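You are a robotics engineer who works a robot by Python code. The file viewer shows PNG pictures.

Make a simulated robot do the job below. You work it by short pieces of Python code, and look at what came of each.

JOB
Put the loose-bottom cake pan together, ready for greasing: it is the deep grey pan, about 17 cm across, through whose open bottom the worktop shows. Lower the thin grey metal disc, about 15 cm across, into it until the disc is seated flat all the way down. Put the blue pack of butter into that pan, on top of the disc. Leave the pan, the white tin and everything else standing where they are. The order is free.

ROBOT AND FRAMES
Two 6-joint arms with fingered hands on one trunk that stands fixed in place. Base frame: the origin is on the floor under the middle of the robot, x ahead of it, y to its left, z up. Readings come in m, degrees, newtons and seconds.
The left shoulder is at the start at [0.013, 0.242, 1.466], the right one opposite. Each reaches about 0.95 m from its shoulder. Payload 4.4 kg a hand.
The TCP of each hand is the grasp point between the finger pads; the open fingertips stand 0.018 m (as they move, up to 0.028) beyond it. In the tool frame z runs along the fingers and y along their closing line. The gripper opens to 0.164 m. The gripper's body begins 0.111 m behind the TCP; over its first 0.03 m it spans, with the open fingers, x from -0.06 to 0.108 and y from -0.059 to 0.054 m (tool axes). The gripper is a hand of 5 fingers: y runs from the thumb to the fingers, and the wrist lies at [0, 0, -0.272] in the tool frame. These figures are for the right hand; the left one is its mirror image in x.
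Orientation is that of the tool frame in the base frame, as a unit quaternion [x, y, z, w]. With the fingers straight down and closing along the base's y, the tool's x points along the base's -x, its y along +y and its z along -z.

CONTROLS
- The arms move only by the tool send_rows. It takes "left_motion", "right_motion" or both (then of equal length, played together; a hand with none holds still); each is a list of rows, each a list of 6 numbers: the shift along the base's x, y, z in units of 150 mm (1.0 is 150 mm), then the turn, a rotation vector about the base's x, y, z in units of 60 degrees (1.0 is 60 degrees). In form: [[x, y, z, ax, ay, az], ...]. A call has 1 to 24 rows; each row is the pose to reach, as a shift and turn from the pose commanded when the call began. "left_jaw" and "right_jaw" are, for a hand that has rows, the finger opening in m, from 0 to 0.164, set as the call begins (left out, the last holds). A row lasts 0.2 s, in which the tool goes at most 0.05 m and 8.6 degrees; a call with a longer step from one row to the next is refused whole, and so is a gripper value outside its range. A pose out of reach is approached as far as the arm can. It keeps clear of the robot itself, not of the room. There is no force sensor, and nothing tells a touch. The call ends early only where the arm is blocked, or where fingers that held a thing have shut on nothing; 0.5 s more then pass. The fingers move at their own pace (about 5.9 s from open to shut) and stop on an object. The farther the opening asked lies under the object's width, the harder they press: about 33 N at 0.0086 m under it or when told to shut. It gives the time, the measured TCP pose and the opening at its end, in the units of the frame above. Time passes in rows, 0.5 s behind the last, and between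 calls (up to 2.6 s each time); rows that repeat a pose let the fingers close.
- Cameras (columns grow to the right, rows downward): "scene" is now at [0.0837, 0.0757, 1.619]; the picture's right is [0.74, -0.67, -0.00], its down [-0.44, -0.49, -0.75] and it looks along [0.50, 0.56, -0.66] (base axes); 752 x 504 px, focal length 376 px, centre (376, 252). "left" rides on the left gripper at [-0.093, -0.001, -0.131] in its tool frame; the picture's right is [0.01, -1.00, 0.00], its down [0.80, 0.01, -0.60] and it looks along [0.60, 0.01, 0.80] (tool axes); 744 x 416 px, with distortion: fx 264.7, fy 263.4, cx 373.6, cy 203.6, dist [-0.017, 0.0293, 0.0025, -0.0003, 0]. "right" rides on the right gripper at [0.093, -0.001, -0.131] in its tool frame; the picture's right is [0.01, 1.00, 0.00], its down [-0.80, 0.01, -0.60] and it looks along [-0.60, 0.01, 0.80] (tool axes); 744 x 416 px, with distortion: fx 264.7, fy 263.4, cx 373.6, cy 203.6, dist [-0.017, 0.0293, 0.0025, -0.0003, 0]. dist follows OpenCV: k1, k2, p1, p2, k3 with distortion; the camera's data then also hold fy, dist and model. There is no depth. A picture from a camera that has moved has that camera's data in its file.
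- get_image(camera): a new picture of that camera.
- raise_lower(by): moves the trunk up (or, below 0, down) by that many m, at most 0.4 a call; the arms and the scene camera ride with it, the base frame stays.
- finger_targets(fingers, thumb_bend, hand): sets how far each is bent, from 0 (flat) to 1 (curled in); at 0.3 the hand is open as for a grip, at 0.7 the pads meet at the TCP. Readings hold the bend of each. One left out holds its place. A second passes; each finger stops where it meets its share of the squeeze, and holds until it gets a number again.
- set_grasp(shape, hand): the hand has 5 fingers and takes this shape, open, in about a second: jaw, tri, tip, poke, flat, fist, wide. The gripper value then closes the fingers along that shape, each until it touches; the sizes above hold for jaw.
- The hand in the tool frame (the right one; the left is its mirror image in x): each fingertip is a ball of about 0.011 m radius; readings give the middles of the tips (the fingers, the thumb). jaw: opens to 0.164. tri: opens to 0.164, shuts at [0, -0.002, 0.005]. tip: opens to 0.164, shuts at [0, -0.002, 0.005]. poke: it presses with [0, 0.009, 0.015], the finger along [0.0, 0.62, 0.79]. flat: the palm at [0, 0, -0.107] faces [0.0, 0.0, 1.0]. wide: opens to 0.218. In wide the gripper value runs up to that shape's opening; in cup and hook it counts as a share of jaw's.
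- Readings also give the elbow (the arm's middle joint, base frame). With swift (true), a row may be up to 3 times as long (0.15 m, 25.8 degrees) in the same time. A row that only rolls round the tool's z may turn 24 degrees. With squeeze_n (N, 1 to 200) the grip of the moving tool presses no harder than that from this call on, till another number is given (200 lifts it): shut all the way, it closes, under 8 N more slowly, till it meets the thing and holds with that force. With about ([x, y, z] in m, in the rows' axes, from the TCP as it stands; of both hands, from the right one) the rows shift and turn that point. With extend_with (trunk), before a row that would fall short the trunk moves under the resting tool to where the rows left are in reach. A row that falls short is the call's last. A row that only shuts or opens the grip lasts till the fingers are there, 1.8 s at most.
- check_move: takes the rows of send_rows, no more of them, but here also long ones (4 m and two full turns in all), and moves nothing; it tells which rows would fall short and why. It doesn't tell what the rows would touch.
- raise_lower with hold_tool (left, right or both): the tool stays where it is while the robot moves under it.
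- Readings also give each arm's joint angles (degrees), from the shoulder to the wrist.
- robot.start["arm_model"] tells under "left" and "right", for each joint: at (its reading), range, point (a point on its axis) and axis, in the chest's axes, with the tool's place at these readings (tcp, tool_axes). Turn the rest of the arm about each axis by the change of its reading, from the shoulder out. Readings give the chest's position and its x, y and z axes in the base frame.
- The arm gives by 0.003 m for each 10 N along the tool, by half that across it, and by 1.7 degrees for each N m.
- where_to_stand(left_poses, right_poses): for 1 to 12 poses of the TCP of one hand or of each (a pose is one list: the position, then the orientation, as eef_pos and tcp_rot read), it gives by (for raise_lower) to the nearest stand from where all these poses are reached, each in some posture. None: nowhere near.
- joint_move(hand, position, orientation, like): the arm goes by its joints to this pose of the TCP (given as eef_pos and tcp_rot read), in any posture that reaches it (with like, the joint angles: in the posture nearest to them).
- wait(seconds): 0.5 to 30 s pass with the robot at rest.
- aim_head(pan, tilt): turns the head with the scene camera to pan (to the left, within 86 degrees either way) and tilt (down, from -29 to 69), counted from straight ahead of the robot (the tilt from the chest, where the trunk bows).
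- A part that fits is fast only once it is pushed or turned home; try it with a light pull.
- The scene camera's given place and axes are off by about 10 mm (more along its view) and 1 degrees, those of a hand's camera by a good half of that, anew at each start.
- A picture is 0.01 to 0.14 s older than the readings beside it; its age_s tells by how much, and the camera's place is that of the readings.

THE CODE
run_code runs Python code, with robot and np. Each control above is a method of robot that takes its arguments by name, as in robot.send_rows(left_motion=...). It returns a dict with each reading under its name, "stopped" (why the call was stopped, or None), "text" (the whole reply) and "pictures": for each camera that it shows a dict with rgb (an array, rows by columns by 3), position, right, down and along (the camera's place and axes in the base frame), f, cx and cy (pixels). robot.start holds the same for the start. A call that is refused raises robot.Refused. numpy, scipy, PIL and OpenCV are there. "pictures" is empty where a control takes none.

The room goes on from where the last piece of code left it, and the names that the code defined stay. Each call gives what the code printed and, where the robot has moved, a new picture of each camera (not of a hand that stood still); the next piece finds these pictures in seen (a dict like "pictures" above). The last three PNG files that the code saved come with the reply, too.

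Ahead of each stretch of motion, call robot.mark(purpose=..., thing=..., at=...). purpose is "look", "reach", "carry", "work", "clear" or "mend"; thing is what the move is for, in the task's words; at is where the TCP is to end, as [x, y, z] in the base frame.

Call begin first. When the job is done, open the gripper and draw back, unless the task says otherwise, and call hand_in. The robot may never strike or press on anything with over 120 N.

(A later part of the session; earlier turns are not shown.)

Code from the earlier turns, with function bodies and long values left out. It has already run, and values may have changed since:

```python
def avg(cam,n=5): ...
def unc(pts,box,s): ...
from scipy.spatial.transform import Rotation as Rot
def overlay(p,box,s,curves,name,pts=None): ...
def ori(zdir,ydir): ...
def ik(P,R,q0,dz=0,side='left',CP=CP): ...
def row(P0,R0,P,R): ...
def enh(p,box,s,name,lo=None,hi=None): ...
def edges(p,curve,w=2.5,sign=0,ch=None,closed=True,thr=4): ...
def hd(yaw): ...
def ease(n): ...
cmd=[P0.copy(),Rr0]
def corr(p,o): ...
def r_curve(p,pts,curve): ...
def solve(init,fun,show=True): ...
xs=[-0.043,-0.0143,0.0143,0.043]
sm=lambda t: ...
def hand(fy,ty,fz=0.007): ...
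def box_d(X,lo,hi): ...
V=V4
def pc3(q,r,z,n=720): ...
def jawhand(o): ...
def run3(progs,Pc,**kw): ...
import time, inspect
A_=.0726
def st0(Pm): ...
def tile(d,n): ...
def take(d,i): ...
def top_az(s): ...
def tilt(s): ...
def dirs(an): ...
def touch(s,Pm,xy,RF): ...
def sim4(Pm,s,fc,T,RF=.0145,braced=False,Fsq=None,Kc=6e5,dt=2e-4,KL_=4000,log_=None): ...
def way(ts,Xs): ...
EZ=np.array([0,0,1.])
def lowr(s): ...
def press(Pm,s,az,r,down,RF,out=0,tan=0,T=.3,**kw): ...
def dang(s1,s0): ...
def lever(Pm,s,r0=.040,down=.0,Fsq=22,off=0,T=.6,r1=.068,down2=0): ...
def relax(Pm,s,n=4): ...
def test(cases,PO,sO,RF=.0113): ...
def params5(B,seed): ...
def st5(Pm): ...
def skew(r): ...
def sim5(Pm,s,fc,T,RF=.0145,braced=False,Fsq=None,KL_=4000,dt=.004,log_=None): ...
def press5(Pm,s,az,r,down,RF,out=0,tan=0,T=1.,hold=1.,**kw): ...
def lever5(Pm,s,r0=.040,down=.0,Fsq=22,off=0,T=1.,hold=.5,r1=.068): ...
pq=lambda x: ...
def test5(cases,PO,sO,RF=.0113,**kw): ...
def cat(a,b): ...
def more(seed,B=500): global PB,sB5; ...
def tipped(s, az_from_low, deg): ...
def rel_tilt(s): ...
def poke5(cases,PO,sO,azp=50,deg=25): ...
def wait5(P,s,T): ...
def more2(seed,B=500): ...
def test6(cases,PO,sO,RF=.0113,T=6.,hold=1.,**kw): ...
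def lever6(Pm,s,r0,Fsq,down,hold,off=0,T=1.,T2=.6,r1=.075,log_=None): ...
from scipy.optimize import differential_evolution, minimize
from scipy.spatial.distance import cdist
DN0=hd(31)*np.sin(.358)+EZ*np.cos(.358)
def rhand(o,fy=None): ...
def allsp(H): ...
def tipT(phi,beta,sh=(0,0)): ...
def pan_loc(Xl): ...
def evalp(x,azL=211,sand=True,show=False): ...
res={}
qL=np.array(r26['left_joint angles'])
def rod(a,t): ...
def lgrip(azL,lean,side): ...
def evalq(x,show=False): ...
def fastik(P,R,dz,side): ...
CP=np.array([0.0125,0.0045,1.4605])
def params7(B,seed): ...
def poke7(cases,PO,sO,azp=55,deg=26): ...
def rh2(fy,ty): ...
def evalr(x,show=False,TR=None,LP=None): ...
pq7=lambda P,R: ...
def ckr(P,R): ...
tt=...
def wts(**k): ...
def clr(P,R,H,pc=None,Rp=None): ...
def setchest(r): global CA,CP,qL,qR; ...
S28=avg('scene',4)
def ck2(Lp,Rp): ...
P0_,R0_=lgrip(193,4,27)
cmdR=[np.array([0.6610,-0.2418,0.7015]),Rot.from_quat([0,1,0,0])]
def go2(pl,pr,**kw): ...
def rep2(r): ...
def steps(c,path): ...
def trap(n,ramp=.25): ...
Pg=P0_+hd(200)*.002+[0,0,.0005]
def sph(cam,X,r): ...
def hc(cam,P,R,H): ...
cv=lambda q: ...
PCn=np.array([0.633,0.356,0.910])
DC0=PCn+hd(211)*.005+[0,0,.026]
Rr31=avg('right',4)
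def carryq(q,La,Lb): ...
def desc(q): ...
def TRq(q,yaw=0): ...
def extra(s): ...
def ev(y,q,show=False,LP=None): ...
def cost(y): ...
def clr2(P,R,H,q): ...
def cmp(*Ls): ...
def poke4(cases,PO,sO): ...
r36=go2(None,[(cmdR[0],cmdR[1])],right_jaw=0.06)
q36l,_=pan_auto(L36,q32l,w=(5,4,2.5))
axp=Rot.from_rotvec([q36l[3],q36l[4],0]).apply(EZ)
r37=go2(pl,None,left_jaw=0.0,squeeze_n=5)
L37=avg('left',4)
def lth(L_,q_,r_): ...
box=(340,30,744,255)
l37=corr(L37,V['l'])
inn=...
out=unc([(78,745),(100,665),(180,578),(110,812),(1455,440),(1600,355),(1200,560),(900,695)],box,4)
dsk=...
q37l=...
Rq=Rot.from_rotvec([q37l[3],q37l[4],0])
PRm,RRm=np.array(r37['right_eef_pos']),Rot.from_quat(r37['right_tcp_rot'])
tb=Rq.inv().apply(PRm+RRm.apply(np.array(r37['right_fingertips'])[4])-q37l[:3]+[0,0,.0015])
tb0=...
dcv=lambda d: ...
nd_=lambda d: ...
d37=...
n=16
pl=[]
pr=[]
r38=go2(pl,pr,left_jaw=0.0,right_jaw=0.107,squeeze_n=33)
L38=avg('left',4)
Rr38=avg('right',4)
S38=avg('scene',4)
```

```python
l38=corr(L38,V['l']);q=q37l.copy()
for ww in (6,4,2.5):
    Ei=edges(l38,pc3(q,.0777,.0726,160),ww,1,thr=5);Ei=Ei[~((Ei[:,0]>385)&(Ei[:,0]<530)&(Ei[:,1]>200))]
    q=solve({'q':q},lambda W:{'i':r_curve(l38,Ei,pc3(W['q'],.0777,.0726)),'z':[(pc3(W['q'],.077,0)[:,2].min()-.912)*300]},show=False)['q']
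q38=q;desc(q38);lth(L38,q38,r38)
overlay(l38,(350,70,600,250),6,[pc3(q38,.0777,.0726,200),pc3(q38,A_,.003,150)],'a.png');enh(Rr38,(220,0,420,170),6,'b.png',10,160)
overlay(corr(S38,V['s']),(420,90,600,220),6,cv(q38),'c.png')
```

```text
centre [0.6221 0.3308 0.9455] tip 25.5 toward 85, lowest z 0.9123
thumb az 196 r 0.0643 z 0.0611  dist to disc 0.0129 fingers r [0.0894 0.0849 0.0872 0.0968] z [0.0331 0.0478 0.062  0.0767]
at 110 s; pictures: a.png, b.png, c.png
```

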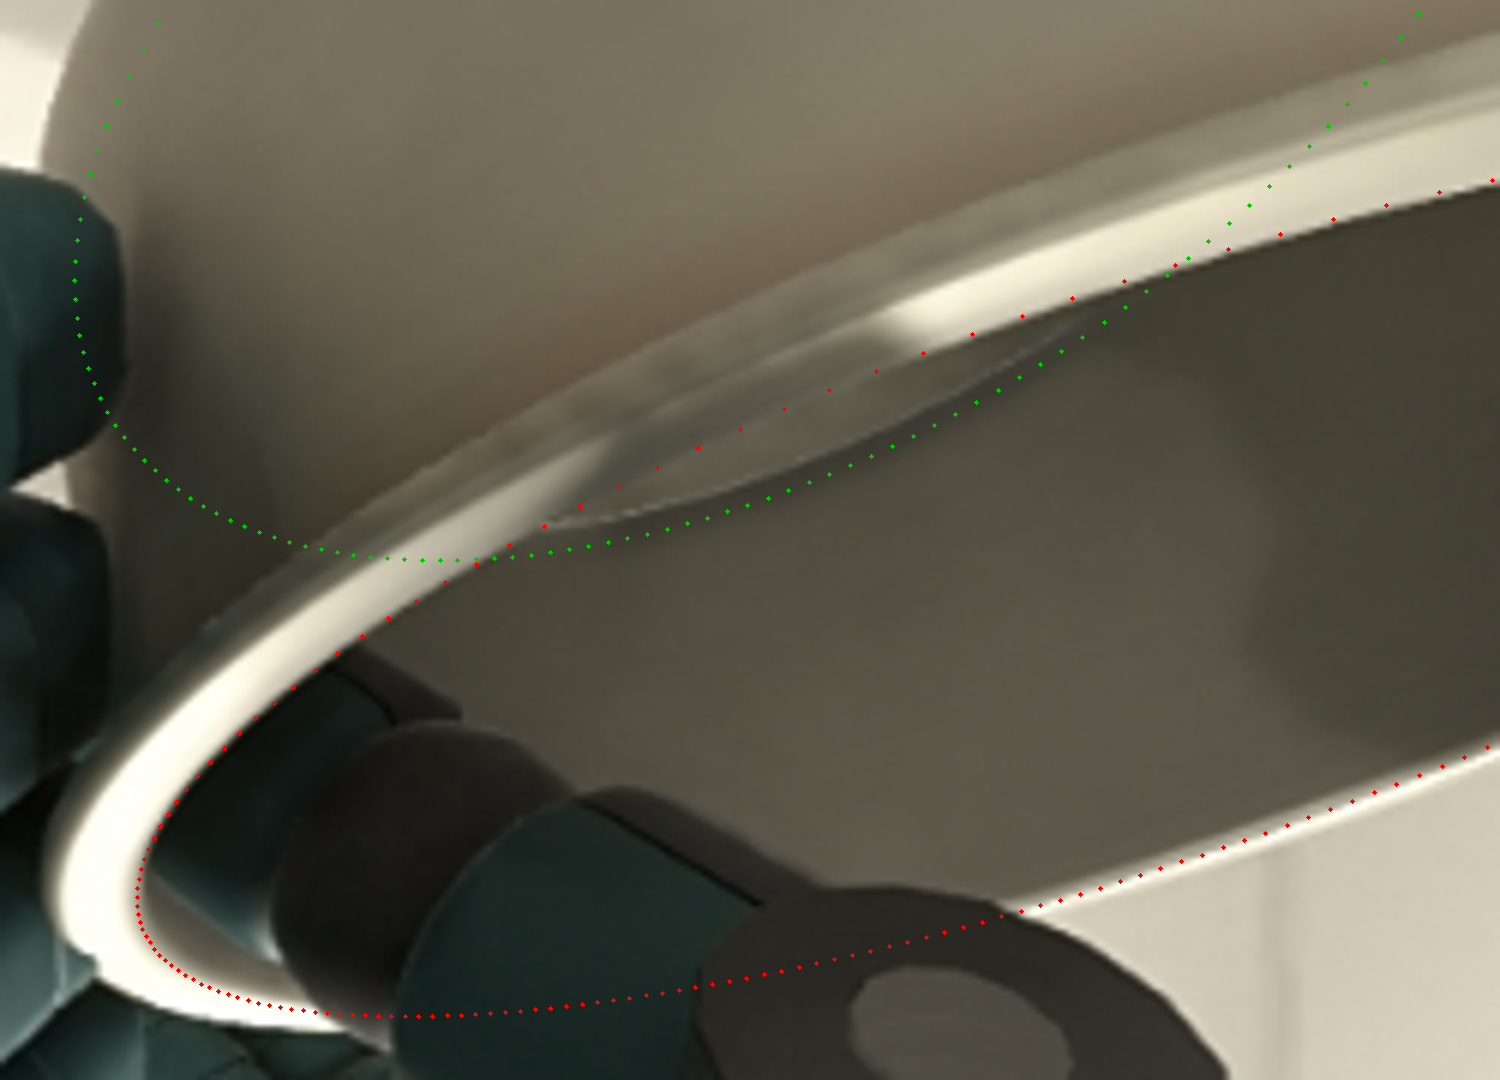

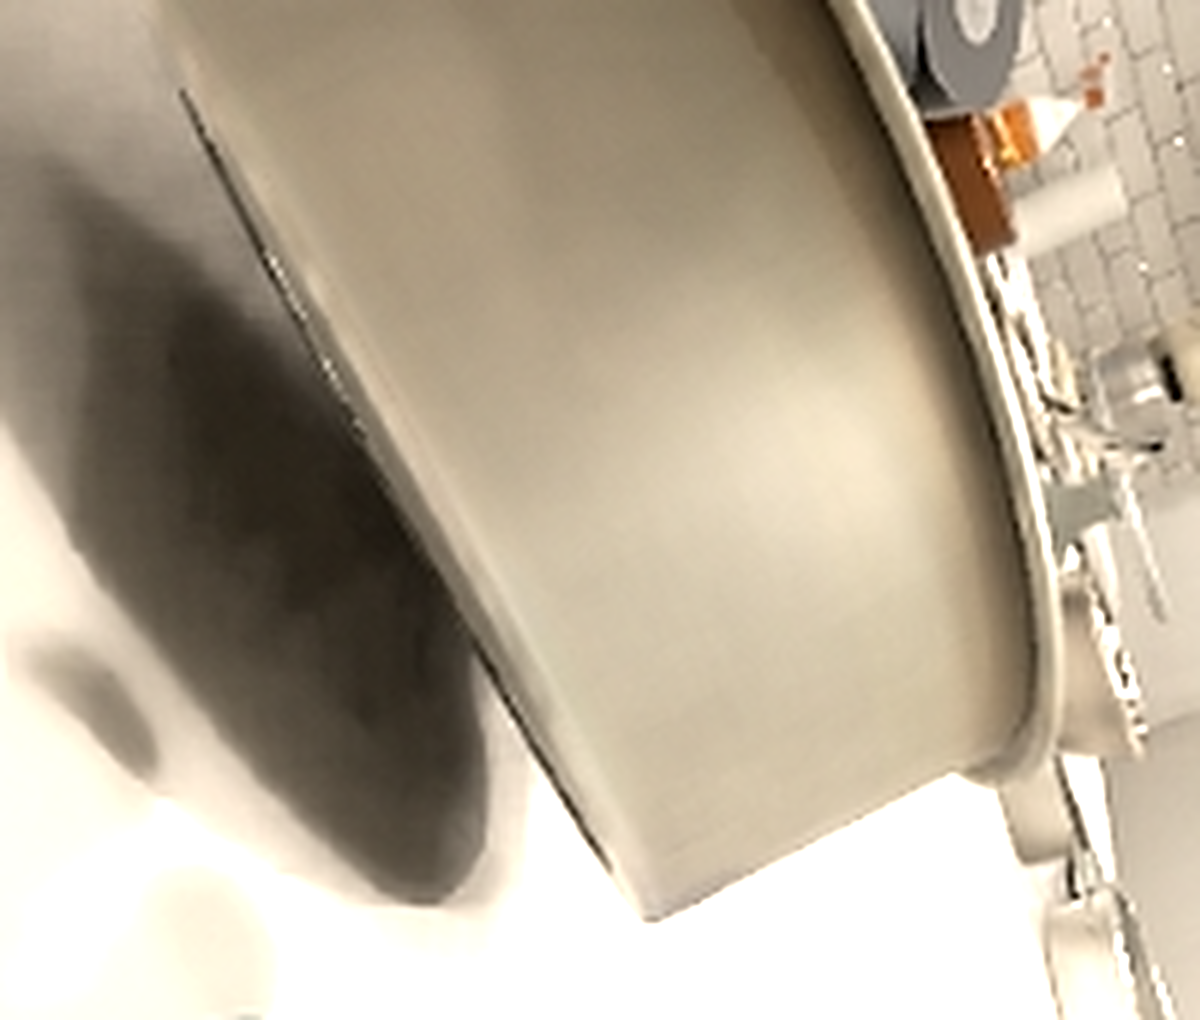

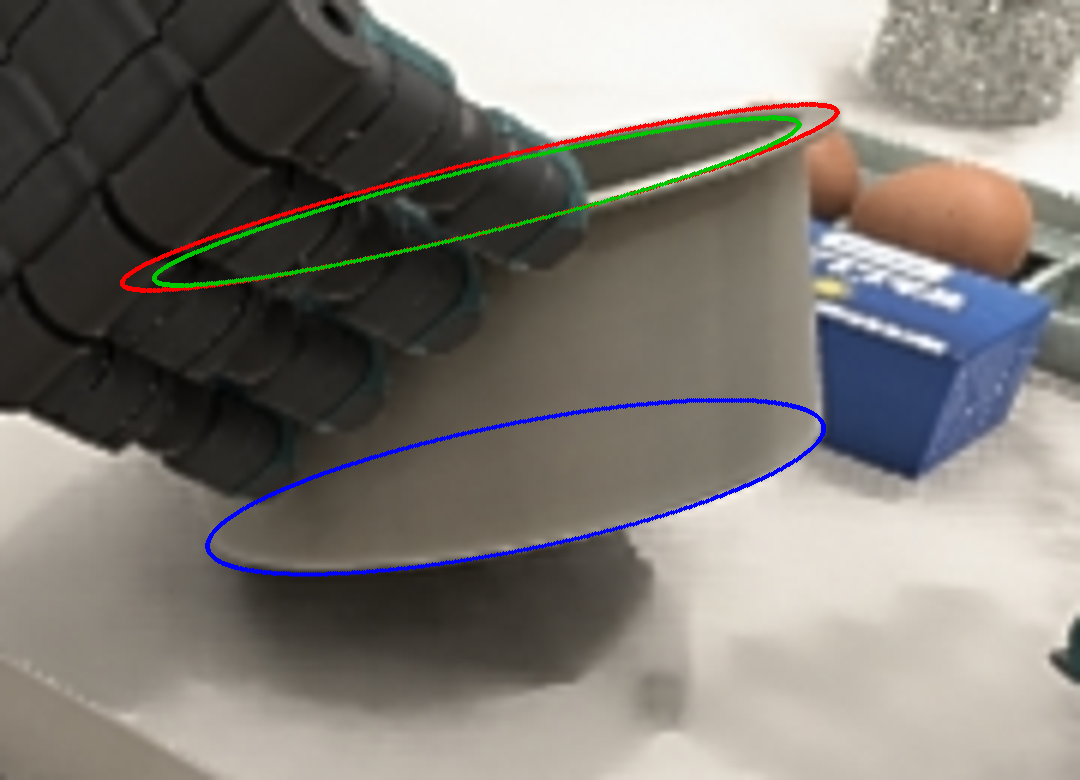

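```python
setchest(r38)
def fik(P,R,up=0):
    # left arm; chest interpolated between now (up=0) and the start height (up=0.4)
    s=up/.4;C=CP+(np.array([0.0125,0.0045,1.4605])-CP)*s;A=Rot.from_rotvec([0,.1124+(.006-.1124)*s,0]);B=Rot.from_rotvec([0,.006,0])*A.inv()
    a=fastik(np.array([0.0125,0.0045,1.4605])+B.apply(P-C),B*R,0,'left');return a
print(fik(*cmd),qL)
PF=np.array([0.630,0.360,0.910]);BC=np.array([0.8024,0.3305,0.9285]);BH=np.array([.0295,.049,.019]);BV=np.array([[a,b,c] for a in(-1,1) for b in(-1,1) for c in(-1,1)])*BH
RV=ori([0,0,-1],[1,0,0]);EG=np.array([[.895,.34,.937],[.898,.40,.937]]);HG=jawhand(.059);HO=allsp(jawhand(.082));HRel=allsp(jawhand(.066))
def grasp(tau,sig,y0,z0):
    R=Rot.from_rotvec([np.radians(sig),0,0])*Rot.from_rotvec([0,-np.radians(tau),0])*RV;return BC+[0,y0,z0]-R.apply([0,-.0015,.005]),R
def evb(x,up,show=False):
    tau,sig,y0,z0,yaw,a,b,px,py,pz=x;P,R=grasp(tau,sig,y0,z0);M={};Rm=R.as_matrix()
    tp=P+np.array([[xx,.042,.007] for xx in xs]+[[0,-.045,.003]])@Rm.T-BC;ins=np.minimum(BH[1]-abs(tp[:,1]),BH[2]-tp[:,2])
    M['pads']=min(ins[1],ins[2],ins[4])-.003
    W=P+HO[0]@Rm.T;r=HO[1];M['table']=(W[:,2]-r).min()-.910;M['pan']=(pan_loc(W-PF)-r).min()-.003;M['egg']=(cdist(W,EG).min(1)-r).min()-.029-.003;M['tray']=(box_d(W,[.868,.24,0],[1,.44,.932])-r).min()-.002
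    M['palm']=(box_d(W[-11:],BC-BH,BC+BH)-r[-11:]).min()
    R2=Rot.from_rotvec([0,0,np.radians(yaw)])*Rot.from_rotvec([np.radians(b),0,0])*Rot.from_rotvec([0,-np.radians(a),0])*RV;P2=PF+[px,py,pz];D=(R2*R.inv()).as_matrix()
    V_=P2+(BC+BV-P)@D.T-PF;M['rel']=(pan_loc(P2+HRel[0]@R2.as_matrix().T-PF)-HRel[1]).min()+.002;M['bwall']=.074-np.hypot(V_[:,0],V_[:,1]).max()-.002
    low=V_[:,2].min()-.003;com=V_[:,2].mean()-.022;g=fik(P,R);g2=fik(P+[-.01,0,.07],R);p2=fik(P2+[0,0,.06],R2,up)
    if show: print(np.round(x,4),{k:round(v*1e3,1) for k,v in M.items()},'low %.4f drop %.4f'%(low,com),'ins',ins.round(3),'\n  ',np.round(g,3),np.round(g2,3),np.round(p2,3));return P,R,P2,R2
    return com+.5*abs(low-.001)+2*max(.001-low,0)+sum(max(.004-v,0) for v in M.values())*6+(max(.004-g[3],0)+max(.002-g2[3],0))*4+max(p2[2]-112,0)*2e-3+max(.01-p2[3],0)*4+max(2-p2[0],0)*2e-3
bb=[(5,20),(-32,32),(-.025,.025),(-.005,.013),(-130,130),(-25,25),(-40,40),(-.03,.03),(-.03,.03),(.045,.09)];t0=time.time()
for up in (0,.28):
    r_=differential_evolution(evb,bb,args=(up,),maxiter=130,popsize=8,seed=1,polish=False,tol=1e-4,recombination=.9);res['b',up]=r_.x;print(up,r_.fun,time.time()-t0);evb(r_.x,up,True)
```

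```text
[0.043  0.0074 1.0595] [0.043  0.0084 1.0595] [0.0367, 0.0038, 1.0645]
(np.float64(88.44100421904452), 89.3496627004252, 85.87439758104534, np.float64(0.15533350587717998)) [  35.8   78.1    0.    90.1  125.   -85.3 -139.3]
0 0.10261602365589789 7.859997510910034
[ 13.6655  11.1689  -0.025    0.0127  28.3873  13.6635 -28.5253   0.0019
  -0.0084   0.0802] {'pads': np.float64(-7.6), 'table': np.float64(6.1), 'pan': np.float64(4.0), 'egg': np.float64(3.2), 'tray': np.float64(4.0), 'palm': np.float64(93.1), 'rel': np.float64(4.0), 'bwall': np.float64(12.4)} low 0.0010 drop 0.0279 ins [-0.02   0.001 -0.005 -0.01   0.014] 
   [ 31.249  27.999 101.105   0.008] [ 32.841  19.229 102.147   0.002] [ 70.313  89.415 111.993   0.156]
0.28 0.09687556825929218 18.36973476409912
[ 13.665   11.1696  -0.025    0.0127  75.976   14.1858 -17.077    0.0188
   0.002    0.0722] {'pads': np.float64(-7.6), 'table': np.float64(6.1), 'pan': np.float64(4.0), 'egg': np.float64(3.2), 'tray': np.float64(4.0), 'palm': np.float64(93.1), 'rel': np.float64(4.0), 'bwall': np.float64(6.0)} low 0.0010 drop 0.0222 ins [-0.02   0.001 -0.005 -0.01   0.014] 
   [ 31.249  27.996 101.104   0.008] [ 32.84   19.224 102.145   0.002] [ 37.726  91.46  109.59    0.163]
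at 110 s; pictures: none, as the robot has not moved
```

```python
Rpark=(cmdR[0]+[-.06,-.2,.03],cmdR[1])
def ckL(P,R):
    mid=(np.array([.68,.35,1.08]),Rot.from_rotvec([0,0,np.radians(-60)])*RV);mid=(mid[0],Rot.from_rotvec([0,-.6,0])*mid[1])
    t=robot.check_move(left_motion=[row(*cmd,*mid),row(*cmd,P,R)],right_motion=[row(*cmdR,*Rpark)]*2)['text'].split('\n')[0];return t.startswith('every') or 'row 2' not in t,t
for sig,dzz in [(0,0),(10,0),(10,.06)]:
    lo_,hi_=5,20
    for _ in range(6):
        ta=(lo_+hi_)/2;P,R=grasp(ta,sig,-.018,.006);ok_,t_=ckL(P+[0,0,dzz],R)
        if ok_: hi_=ta
        else: lo_=ta;tt=t_
    P,R=grasp(hi_,sig,-.018,.006);print(sig,dzz,hi_,np.round(fik(P+[0,0,dzz],R),4),tt[:100])
def boxc(c,h,yaw=0):
    E=[];Rz=Rot.from_rotvec([0,0,yaw])
    for i in range(3):
        for a in(-1,1):
            for b in(-1,1):
                X=np.zeros((14,3));X[:,i]=np.linspace(-1,1,14);X[:,(i+1)%3]=a;X[:,(i+2)%3]=b;E.append(c+Rz.apply(X*h))
    return np.concatenate(E)
overlay(Rr31,(330,160,480,345),6,[boxc(BC,BH),sph(Rr31,EG,[.029]*2)],'a.png');overlay(corr(S28,V['s']),(510,95,660,180),9,[boxc(BC,BH),sph(corr(S28,V['s']),EG,[.029]*2)],'b.png')
```

```text
0 0 5.234375 [ 35.5176  11.0564 100.5888  -0.0358] right hand would fall short: row 1 (row 1: the arm would meet the robot's body; short by 0.005 m and
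10 0 5.234375 [31.7478 11.0564 99.9389 -0.0315] right hand would fall short: row 1 (row 1: the arm would meet the robot's body; short by 0.005 m and
10 0.06 5.234375 [ 33.0358  11.0564 104.4132  -0.0441] right hand would fall short: row 1 (row 1: the arm would meet the robot's body; short by 0.005 m and
at 110 s; pictures: scene, a.png, b.png
```

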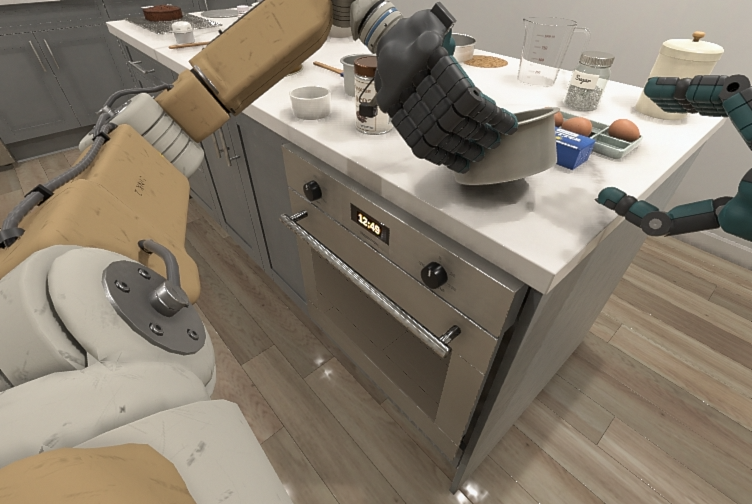

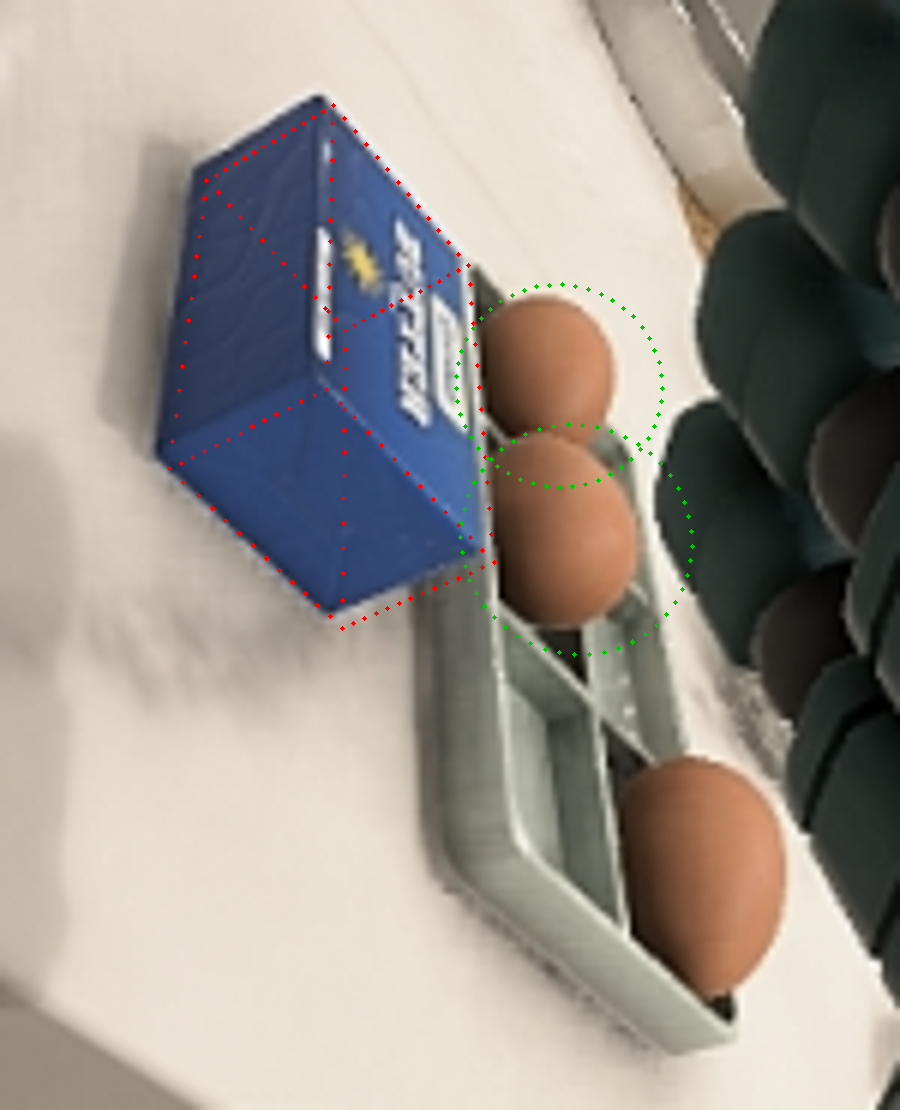

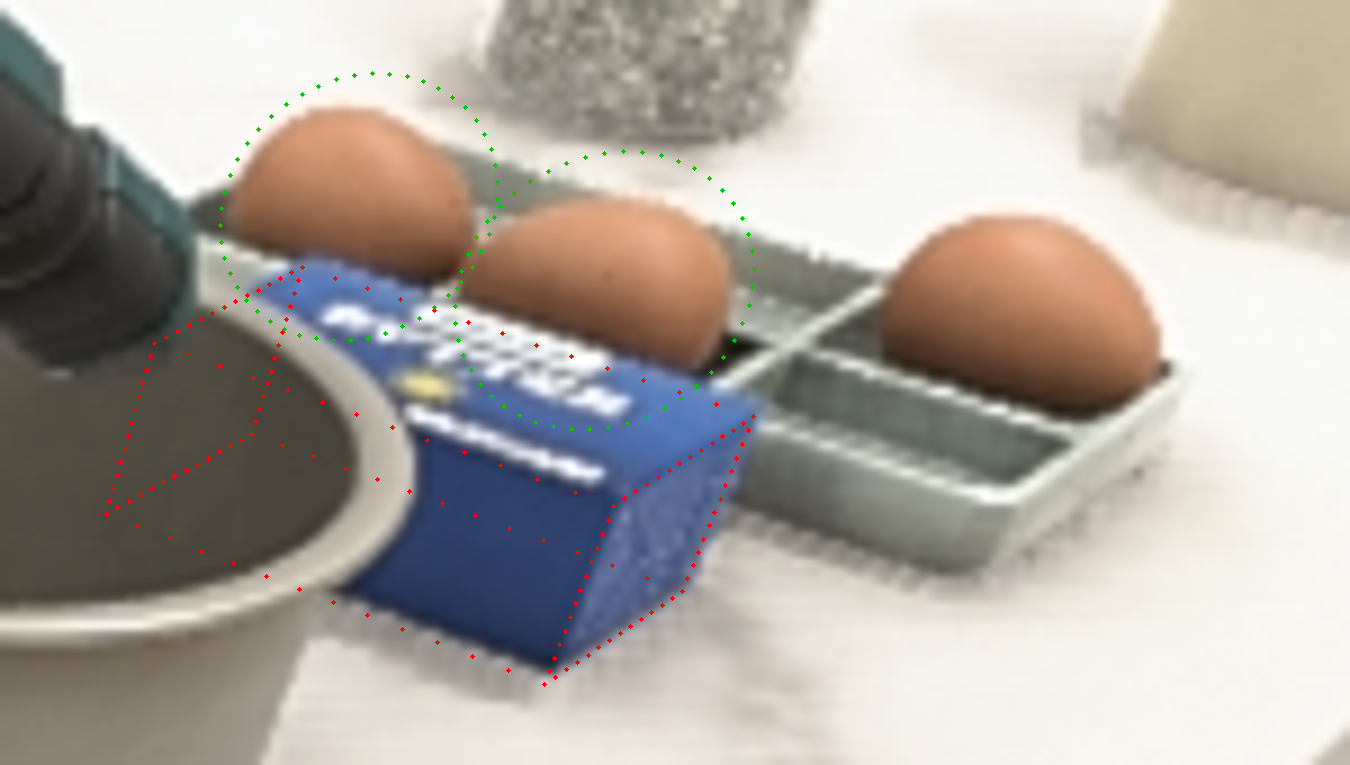

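```python
def lines(t_): return [l_[:170] for l_ in t_.split('\ntime')[0].split('\n') if 'fingertips' not in l_]
for d in ([0,-.2,.03],[-.06,-.2,.03],[0,-.3,0]): print(d,lines(robot.check_move(right_motion=[row(*cmdR,cmdR[0]+d,cmdR[1])])['text']))
Rpark=(cmdR[0]+[0,-.25,0],cmdR[1])
mid=(np.array([.68,.36,1.06]),Rot.from_rotvec([0,-.7,0])*Rot.from_rotvec([0,0,np.radians(-70)])*RV)
def ckL(P,R):
    t=lines(robot.check_move(left_motion=[row(*cmd,*mid),row(*cmd,P,R)],right_motion=[row(*cmdR,*Rpark)]*2)['text']);return t[0].startswith('every'),t
for sig,dzz in [(0,0),(10,0),(10,.06)]:
    lo_,hi_=5,22
    for _ in range(7):
        ta=(lo_+hi_)/2;P,R=grasp(ta,sig,-.018,.006);ok_,t_=ckL(P+[0,0,dzz],R)
        if ok_: hi_=ta
        else: lo_=ta;tt=t_
    P,R=grasp(hi_,sig,-.018,.006);print(sig,dzz,hi_,np.round(fik(P+[0,0,dzz],R),4),tt)
```

```text
[0, -0.2, 0.03] ['every row is in reach']
[-0.06, -0.2, 0.03] ['every row is in reach']
[0, -0.3, 0] ['every row is in reach']
0 0 13.5 [36.0232 22.2471 98.0524  0.0036] ['left hand would fall short: row 2 (row 2: joint 5 at its end (1 is at the shoulder); short by 0.118 m and 50.0 degrees; another posture of the arm reaches the last pose; ']
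10 0 16.421875 [ 32.9841  39.1339 103.4781   0.0213] ['left hand would fall short: row 2 (row 2: joint 5 at its end (1 is at the shoulder); short by 0.118 m and 47.0 degrees; another posture of the arm reaches the last pose; ']
10 0.06 20.40625 [ 34.2903  43.0514 106.2563   0.0274] ['left hand would fall short: row 2 (row 2: joint 5 at its end (1 is at the shoulder); short by 0.096 m and 46.0 degrees; another posture of the arm reaches the last pose; ']
at 110 s; pictures: scene
```

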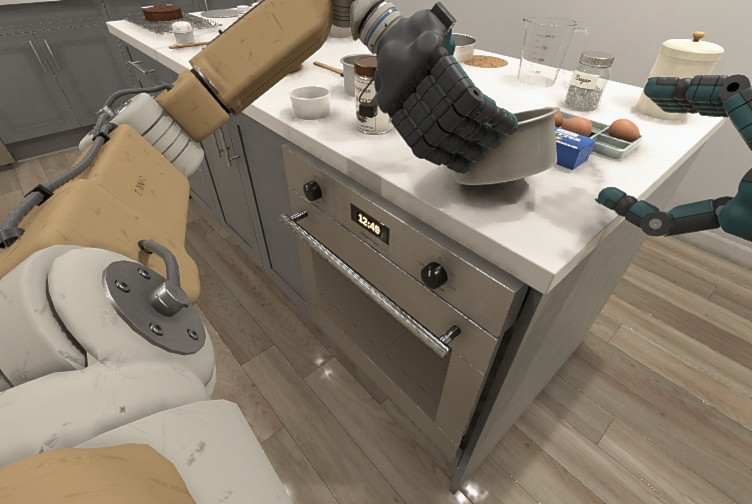

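```python
def ckL(P,R):
    m2=grasp(28,0,-.018,.05)
    t=lines(robot.check_move(left_motion=[row(*cmd,*mid),row(*cmd,*m2),row(*cmd,P,R)],right_motion=[row(*cmdR,*Rpark)]*3)['text']);return t[0].startswith('every'),t
for sig,dzz in [(0,0),(10,0),(10,.06)]:
    lo_,hi_=5,22
    for _ in range(7):
        ta=(lo_+hi_)/2;P,R=grasp(ta,sig,-.018,.006);ok_,t_=ckL(P+[0,0,dzz],R)
        if ok_: hi_=ta
        else: lo_=ta;tt=t_
    P,R=grasp(hi_,sig,-.018,.006);print(sig,dzz,hi_,np.round(fik(P+[0,0,dzz],R),4),tt)
PF=np.array([0.623,0.364,0.910]);EG=np.array([[.895,.34,.934],[.898,.40,.934]]);HO=allsp(jawhand(.078))
sb_=inspect.getsource(evb).replace("min(ins[1],ins[2],ins[4])-.003","min(ins[1],ins[2],ins[4])-.001").replace("(W[:,2]-r).min()-.910;","(W[:,2]-r).min()-.910+.003;").replace("-.029-.003","-.024-.002").replace("(pan_loc(W-PF)-r).min()-.003","(pan_loc(W-PF)-r).min()-.001").replace("g2=fik(P+[-.01,0,.07],R)","g2=g").replace("max(.004-g[3],0)","max(.003-g[3],0)*3");exec(sb_)
for up in (0,.28):
  for sd_ in (1,2):
    r_=differential_evolution(evb,bb,args=(up,),maxiter=130,popsize=8,seed=sd_,polish=False,tol=1e-4,recombination=.9);res['b',up,sd_]=r_.x;print(up,r_.fun);evb(r_.x,up,True)
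```

```text
0 0 12.703125 [35.8584 12.0607 93.7473  0.0001] ['left hand would fall short: row 3 (row 3: the arm is stretched; short by 0.004 m and 1.0 degrees; no clear posture reaches the last pose from here; it does with the tool ']
10 0 11.640625 [31.932  11.0564 93.6008 -0.0007] ['left hand would fall short: row 3 (row 3: the arm is stretched; short by 0.004 m and 2.0 degrees; no clear posture reaches the last pose from here; it does with the tool ']
10 0.06 13.1015625 [33.3247 11.0564 96.8365 -0.0064] ['left hand would fall short: row 3 (row 3: the arm is stretched; short by 0.003 m and 3.0 degrees; no clear posture reaches the last pose from here; it does with the tool ']
0 0.037012399835252306
[ 13.1682   0.7378  -0.025    0.0069  40.9341  10.2195 -29.9558   0.0174
  -0.0166   0.0739] {'pads': np.float64(3.0), 'table': np.float64(4.0), 'pan': np.float64(9.3), 'egg': np.float64(6.9), 'tray': np.float64(6.2), 'palm': np.float64(91.2), 'rel': np.float64(4.0), 'bwall': np.float64(4.0)} low 0.0051 drop 0.0287 ins [-0.019  0.004  0.004  0.004  0.02 ] 
   [35.158 21.192 97.911  0.003] [35.158 21.192 97.911  0.003] [ 68.407  91.294 111.982   0.163]
0 0.03669717977731857
[ 12.8186   4.4778  -0.025    0.0066  37.4389  10.1219 -29.8295   0.016
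  -0.0175   0.0739] {'pads': np.float64(2.7), 'table': np.float64(4.0), 'pan': np.float64(11.4), 'egg': np.float64(7.4), 'tray': np.float64(4.1), 'palm': np.float64(90.1), 'rel': np.float64(4.0), 'bwall': np.float64(4.0)} low 0.0024 drop 0.0279 ins [-0.019  0.006  0.004  0.001  0.02 ] 
   [33.68  21.193 98.107  0.003] [33.68  21.193 98.107  0.003] [ 68.629  89.863 111.981   0.157]
0.28 0.03520681417630469
[ 12.8055   4.6257  -0.025    0.0065  35.2003   8.1724 -25.1487   0.0162
  -0.0188   0.0711] {'pads': np.float64(2.6), 'table': np.float64(4.0), 'pan': np.float64(11.4), 'egg': np.float64(7.4), 'tray': np.float64(4.0), 'palm': np.float64(90.0), 'rel': np.float64(4.0), 'bwall': np.float64(4.0)} low 0.0024 drop 0.0263 ins [-0.019  0.006  0.004  0.001  0.02 ] 
   [33.621 21.191 98.112  0.003] [33.621 21.191 98.112  0.003] [51.48  88.609 96.01   0.153]
0.28 0.03538162231377201
[ 12.8023   4.6612  -0.025    0.0065 121.9281   6.407  -25.9391   0.0206
   0.014    0.0717] {'pads': np.float64(2.7), 'table': np.float64(4.0), 'pan': np.float64(11.5), 'egg': np.float64(7.4), 'tray': np.float64(4.0), 'palm': np.float64(90.0), 'rel': np.float64(4.0), 'bwall': np.float64(4.3)} low 0.0017 drop 0.0268 ins [-0.019  0.006  0.004  0.001  0.02 ] 
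   [33.607 21.194 98.114  0.003] [33.607 21.194 98.114  0.003] [ 33.441  91.553 111.692   0.164]
at 110 s; pictures: scene
```

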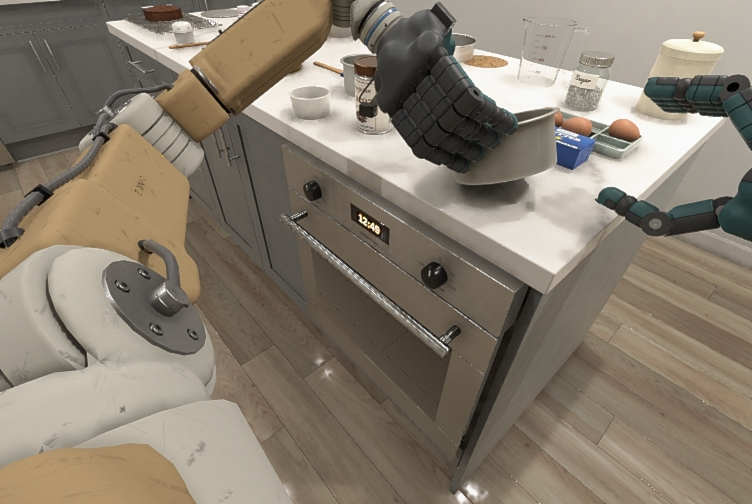

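```python
qa=np.r_[.6235,.332,.9418,np.radians(24.3)*hd(83+90)[:2]];desc(qa)
Ra=Rot.from_rotvec([qa[3],qa[4],0]);Ploc=Ra.inv().apply(cmd[0]-qa[:3]);Rloc=Ra.inv()*cmd[1]
n=12;pl=[];pr=[]
for s,e in zip(1-(1-ease(n))**1.3,ease(n)):
    b=np.radians(24.3)*(1-s);Rw=Rot.from_rotvec(hd(173)*b);c=qa[:3]+(PF-qa[:3])*min(1,s*1.05);c[2]=.910+.077*np.sin(b)+.0005*(1-s)
    pl.append((c+Rw.apply(Ploc),Rw*Rloc));pr.append((cmdR[0]+np.array([-.02,-.24,0])*e,cmdR[1]))
print(pl[-1][0],Pg,np.degrees((pl[-1][1]*R0_.inv()).as_rotvec()),steps(cmd,pl),steps(cmdR,pr),ik(*pl[-1],qL))
X,r=allsp(hand(.011,-.012));print((pl[-1][0]+pl[-1][1].apply(X))[:,2].min()-.0112-.91)
print(lines(robot.check_move(left_motion=[row(*cmd,*x) for x in pl],right_motion=[row(*cmdR,*x) for x in pr])['text']))
```

```text
centre [0.6235 0.332  0.9418] tip 24.3 toward 83, lowest z 0.9101
[0.546612   0.34230178 0.97260099] [0.55732955 0.33841135 0.975     ] [-3.38822812 -5.92595545 -1.41626806] (np.float64(0.0046), np.float64(2.78)) (np.float64(0.0249), np.float64(0.0)) (array([  40.9,   74.2,    0. ,  101.2,  101.7,  -94.9, -133.1]), np.float64(0.0))
0.021072444323272155
['every row is in reach']
at 110 s; pictures: scene
```

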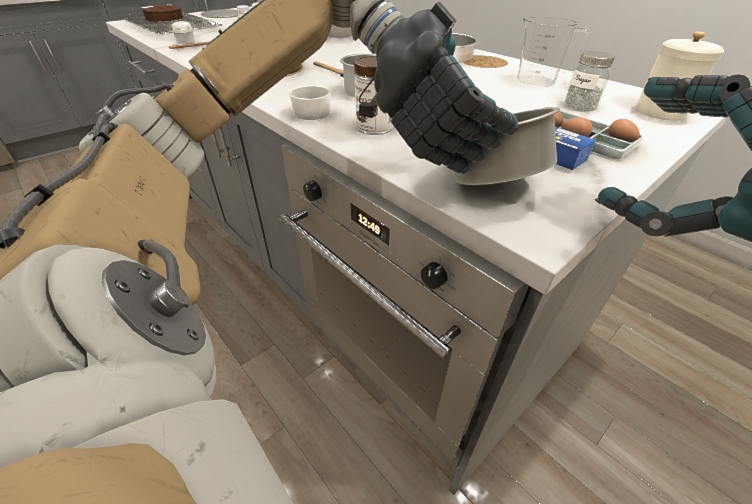

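```python
robot.mark(purpose='mend',thing='cake pan',at=pl[-1][0].tolist())
r39=go2(pl,pr)
L39=avg('left',3);Rr39=avg('right',3);S39=avg('scene',3)
l39=corr(L39,V['l']);q=carryq(q38,L38,L39)
for ww in (10,6,4,2.5):
    Ei=edges(l39,pc3(q,.0777,.0726,160),ww,1,thr=5);Ei=Ei[~((Ei[:,0]>385)&(Ei[:,0]<530)&(Ei[:,1]>200))]
    q=solve({'q':q},lambda W:{'i':r_curve(l39,Ei,pc3(W['q'],.0777,.0726))},show=False)['q']
q39=q;desc(q39);overlay(corr(S39,V['s']),(420,90,600,220),6,cv(np.r_[PF,0,0]),'c.png')
```

```text
stopped None t 113.2 pos [0.5466, 0.3427, 0.9745] w 0.0005 bend [0.71, 0.71] q [40.3, 75.8, 0.0, 101.9, 102.8, -93.6, -133.0]
 tips [[-0.0429, 0.01, 0.0064], [-0.0141, 0.01, 0.006], [0.0145, 0.0099, 0.0061], [0.0432, 0.0106, 0.0055], [-0.0002, -0.0116, 0.0025]]
 err mm [-0.   0.4  1.9] deg [ 0.15 -0.03  0.31] chest [0.0352, 0.0021, 1.0649]
RIGHT [0.6486, -0.0593, 1.019] w 0.1089 [0.44, 0.44] [51.9, 29.5, 0.0, 78.2, 110.5, -79.9, -33.2] 
 tips [[0.0437, 0.0645, 0.0072], [0.0144, 0.0646, 0.0068], [-0.0142, 0.0653, 0.0065], [-0.0436, 0.0646, 0.0067], [-0.0004, -0.0676, 0.0036]] 
 err mm [-0.2  1.3  2.1] deg [0.03 0.12 0.13]
centre [0.6204 0.358  0.9133] tip 1.5 toward 108, lowest z 0.9112
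at 113 s; pictures: scene, right, left, c.png
```

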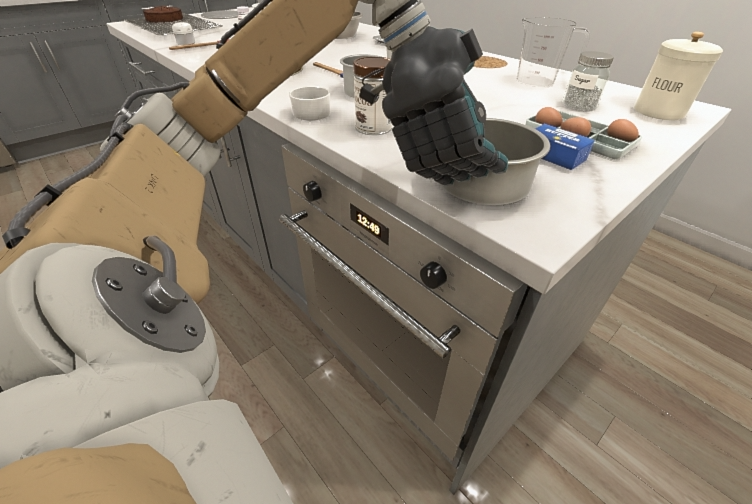

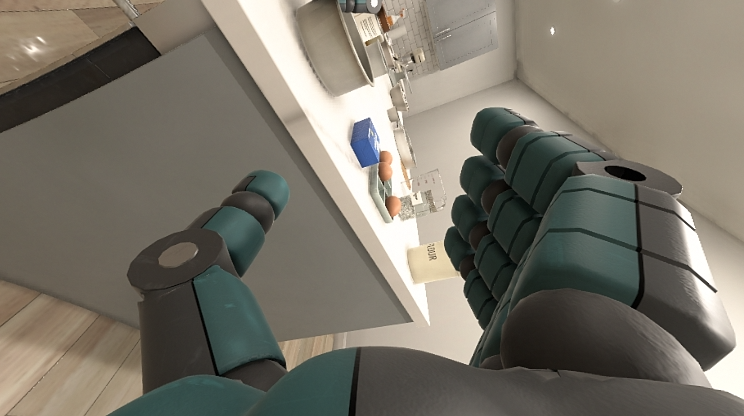

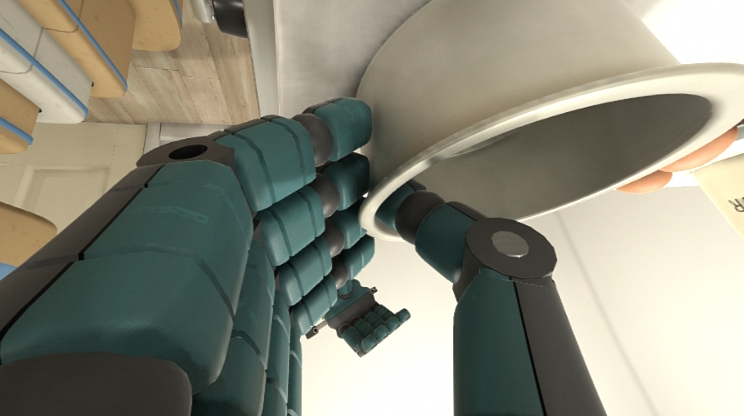

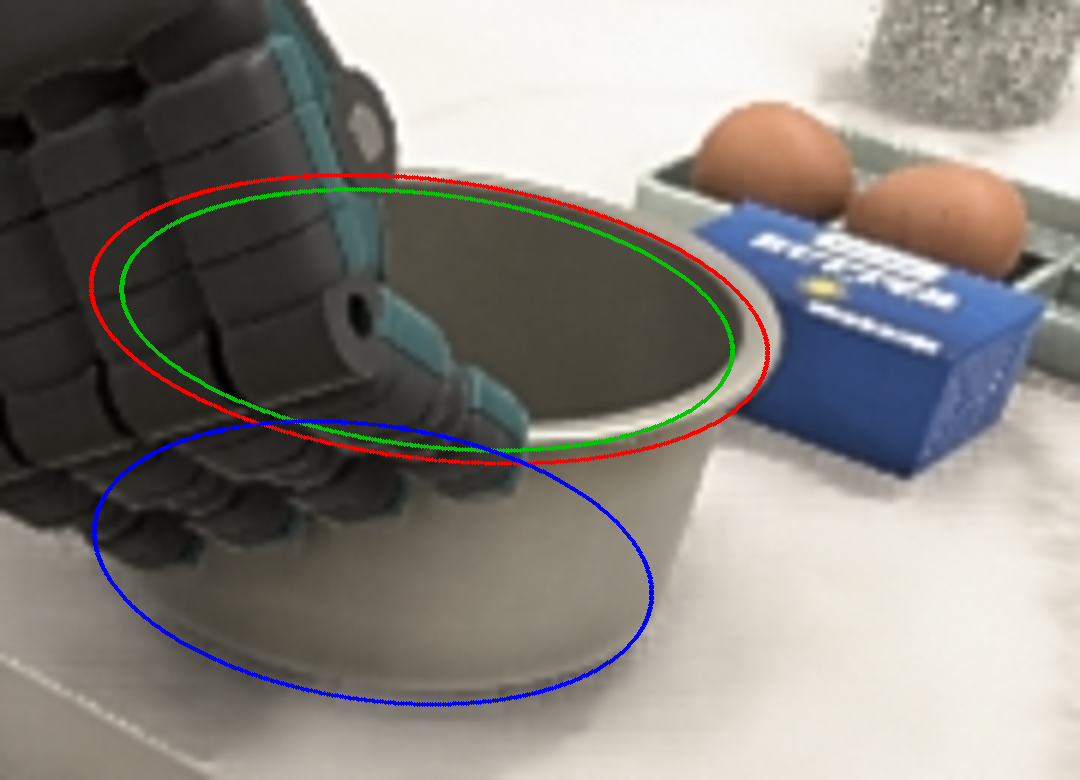

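```python
from scipy.interpolate import PchipInterpolator
PF=np.array([0.6225,0.361,0.910]);setchest(r39)
def swing(R):
    up=-R.apply(EZ);k=np.cross(EZ,up);k*=np.arccos(up[2])/np.linalg.norm(k);y=(Rot.from_rotvec(-k)*R).apply([0,1,0]);return np.r_[np.degrees(k[:2]),np.degrees(np.arctan2(y[1],y[0]))]
def unswing(s): return Rot.from_rotvec(np.radians([s[0],s[1],0]))*Rot.from_rotvec([0,0,np.radians(s[2])])*RV
Pgb,Rgb=grasp(13.4,3,-.023,.0068);Ppg,Rpg=grasp(18,2,-.023,.0068);Ppg=Ppg+[-.004,0,.06]
s0_=swing(cmd[1]);print(s0_,swing(Rpg),Pgb,Ppg)
P0=cmd[0];K=[(0,*P0,*s0_),(2,*(P0+hd(195)*.001),*s0_),(4,*(P0+hd(195)*.005+[0,0,.004]),*s0_),(7,*(P0+hd(195)*.009+[0,.008,.04]),*s0_),(10,.553,.350,1.050,s0_[0]+3,s0_[1]-6,s0_[2]+14),(16,.62,.345,1.06,-9,-35,-102),(23,.73,.325,1.05,-1,-29,-45),(28,.787,.310,1.017,1.5,-20.5,-6),(31,*Ppg,*swing(Rpg))]
K=np.array(K);sp=PchipInterpolator(np.r_[K[:,0],32],np.r_[K[:,1:],K[-1:,1:]]);pth=[(sp(i)[:3],unswing(sp(i)[3:])) for i in range(1,32)];print(steps(cmd,pth))
def clr3(P,R,o):
    d={}
    for k,(X,r) in jawhand(o).items():
        W=P+R.apply(X);d[k]=round(float((pan_loc(W-PF)-r).min()*1e3))
    X,r=allsp(jawhand(o));W=P+R.apply(X)
    d.update(but=round(float((box_d(W,BC-BH,BC+BH)-r).min()*1e3)),egg=round(float((cdist(W,EG).min(1)-r).min()*1e3-24)),tray=round(float((box_d(W,[.868,.24,0],[1,.44,.932])-r).min()*1e3)),tab=round(float((W[:,2]-r).min()*1e3-910)));return d
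q=qL
for i,(P,R) in enumerate(pth):
    q,e=ik(P,R,q);print(i+1,P.round(3),q[[3,4,5,6]],e,clr3(P,R,min(.078,.0056*max(i,0))))
```

```text
[0.0437 0.0055 1.0583] [0.0432 0.0056 1.0594] [0.0352, 0.0021, 1.0649]
[ -28.53112454  -17.64546146 -165.59833832] [  1.93375511 -18.00355831  -0.31680024] [0.80270042 0.30722725 0.94050436] [0.7982815  0.30731787 1.00051563]
(np.float64(0.0174), np.float64(9.44))
1 [0.546 0.342 0.973] [ 100.9  102.   -94.7 -133.4] 0.0 {'thumb': -4, 'fing': -2, 'body': 62, 'but': 190, 'egg': 289, 'tray': 285, 'tab': 21}
2 [0.546 0.342 0.973] [ 101.1  102.2  -94.5 -133.4] 0.0 {'thumb': -2, 'fing': 1, 'body': 62, 'but': 190, 'egg': 289, 'tray': 285, 'tab': 21}
3 [0.544 0.341 0.974] [ 101.4  102.6  -94.3 -133.2] 0.0 {'thumb': -1, 'fing': 4, 'body': 64, 'but': 191, 'egg': 290, 'tray': 286, 'tab': 21}
4 [0.542 0.341 0.977] [ 101.7  103.2  -94.1 -133. ] 0.0 {'thumb': -1, 'fing': 7, 'body': 67, 'but': 193, 'egg': 292, 'tray': 288, 'tab': 24}
5 [0.54  0.343 0.985] [ 101.3  104.   -94.6 -132.8] 0.0 {'thumb': 1, 'fing': 10, 'body': 75, 'but': 196, 'egg': 294, 'tray': 291, 'tab': 31}
6 [0.539 0.346 0.999] [ 100.3  105.   -95.8 -132.7] 0.0 {'thumb': 9, 'fing': 12, 'body': 89, 'but': 199, 'egg': 297, 'tray': 295, 'tab': 45}
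7 [0.538 0.348 1.013] [  99.2  105.5  -97.5 -132.3] 0.0 {'thumb': 21, 'fing': 16, 'body': 103, 'but': 201, 'egg': 299, 'tray': 297, 'tab': 58}
8 [0.54  0.349 1.027] [  98.7  105.2  -98.4 -129.5] 0.0 {'thumb': 37, 'fing': 21, 'body': 117, 'but': 202, 'egg': 298, 'tray': 296, 'tab': 72}
9 [0.546 0.35  1.042] [  99.   103.8  -98.1 -123.6] 0.0 {'thumb': 53, 'fing': 26, 'body': 130, 'but': 201, 'egg': 296, 'tray': 295, 'tab': 86}
10 [0.553 0.35  1.05 ] [  99.8  101.7  -97.6 -117. ] 0.0 {'thumb': 64, 'fing': 29, 'body': 137, 'but': 199, 'egg': 292, 'tray': 291, 'tab': 94}
11 [0.561 0.35  1.053] [ 100.9   98.5  -97.6 -109.9] 0.0 {'thumb': 69, 'fing': 29, 'body': 139, 'but': 193, 'egg': 287, 'tray': 285, 'tab': 97}
12 [0.571 0.349 1.055] [ 102.4   93.9  -98.5 -101.4] 0.0 {'thumb': 72, 'fing': 28, 'body': 139, 'but': 187, 'egg': 280, 'tray': 278, 'tab': 100}
13 [0.582 0.348 1.057] [ 103.8   88.1 -100.4  -92.2] 0.0 {'thumb': 73, 'fing': 27, 'body': 139, 'but': 182, 'egg': 274, 'tray': 271, 'tab': 102}
14 [0.594 0.347 1.059] [ 104.7   81.8 -103.2  -83.2] 0.0 {'thumb': 72, 'fing': 28, 'body': 135, 'but': 176, 'egg': 267, 'tray': 265, 'tab': 104}
15 [0.607 0.346 1.06 ] [ 104.8   75.5 -106.3  -75.1] 0.0 {'thumb': 69, 'fing': 31, 'body': 129, 'but': 170, 'egg': 260, 'tray': 258, 'tab': 106}
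16 [0.62  0.345 1.06 ] [ 103.7   69.8 -109.5  -68.3] 0.0 {'thumb': 65, 'fing': 34, 'body': 124, 'but': 163, 'egg': 253, 'tray': 251, 'tab': 109}
17 [0.634 0.343 1.06 ] [ 101.4   64.5 -112.4  -62.5] 0.0 {'thumb': 61, 'fing': 37, 'body': 120, 'but': 155, 'egg': 240, 'tray': 239, 'tab': 112}
18 [0.65  0.341 1.059] [  98.4   59.  -114.8  -57.3] 0.0 {'thumb': 57, 'fing': 40, 'body': 117, 'but': 146, 'egg': 222, 'tray': 222, 'tab': 115}
19 [0.666 0.338 1.058] [  95.2   54.7 -115.   -52.2] 0.0057 {'thumb': 51, 'fing': 43, 'body': 117, 'but': 135, 'egg': 204, 'tray': 206, 'tab': 118}
20 [0.683 0.335 1.056] [  91.3   50.2 -115.   -47.3] 0.0105 {'thumb': 45, 'fing': 47, 'body': 118, 'but': 124, 'egg': 186, 'tray': 190, 'tab': 116}
21 [0.7   0.331 1.054] [  86.6   45.4 -115.   -42.6] 0.0132 {'thumb': 38, 'fing': 55, 'body': 122, 'but': 113, 'egg': 170, 'tray': 176, 'tab': 112}
22 [0.716 0.328 1.052] [  81.3   40.6 -115.   -37.8] 0.0134 {'thumb': 33, 'fing': 67, 'body': 126, 'but': 104, 'egg': 155, 'tray': 163, 'tab': 108}
23 [0.73  0.325 1.05 ] [  75.9   36.1 -115.   -32.7] 0.0112 {'thumb': 28, 'fing': 81, 'body': 131, 'but': 95, 'egg': 142, 'tray': 152, 'tab': 104}
24 [0.743 0.322 1.046] [  70.4   32.  -115.   -26.5] 0.0068 {'thumb': 23, 'fing': 95, 'body': 127, 'but': 86, 'egg': 129, 'tray': 141, 'tab': 99}
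25 [0.757 0.318 1.039] [  65.    28.3 -115.   -19.1] 0.0001 {'thumb': 17, 'fing': 109, 'body': 124, 'but': 75, 'egg': 114, 'tray': 127, 'tab': 92}
26 [0.769 0.315 1.032] [  58.4   25.4 -113.3  -12.3] 0.0 {'thumb': 16, 'fing': 120, 'body': 121, 'but': 64, 'egg': 99, 'tray': 113, 'tab': 84}
27 [0.78  0.312 1.024] [  51.8   23.1 -111.3   -6.8] 0.0 {'thumb': 19, 'fing': 126, 'body': 119, 'but': 53, 'egg': 86, 'tray': 99, 'tab': 77}
28 [0.787 0.31  1.017] [  46.4   21.4 -109.4   -3.4] 0.0 {'thumb': 23, 'fing': 129, 'body': 117, 'but': 45, 'egg': 76, 'tray': 89, 'tab': 71}
29 [0.792 0.309 1.01 ] [  41.8   20.2 -107.6   -1.7] 0.0 {'thumb': 25, 'fing': 130, 'body': 112, 'but': 37, 'egg': 67, 'tray': 79, 'tab': 65}
30 [0.797 0.308 1.003] [  37.5   19.3 -105.9   -0.4] 0.0 {'thumb': 26, 'fing': 131, 'body': 107, 'but': 30, 'egg': 59, 'tray': 71, 'tab': 59}
31 [0.798 0.307 1.001] [  35.6   18.9 -105.1    0. ] 0.0 {'thumb': 27, 'fing': 131, 'body': 104, 'but': 27, 'egg': 55, 'tray': 67, 'tab': 57}
at 113 s; pictures: none, as the robot has not moved
```

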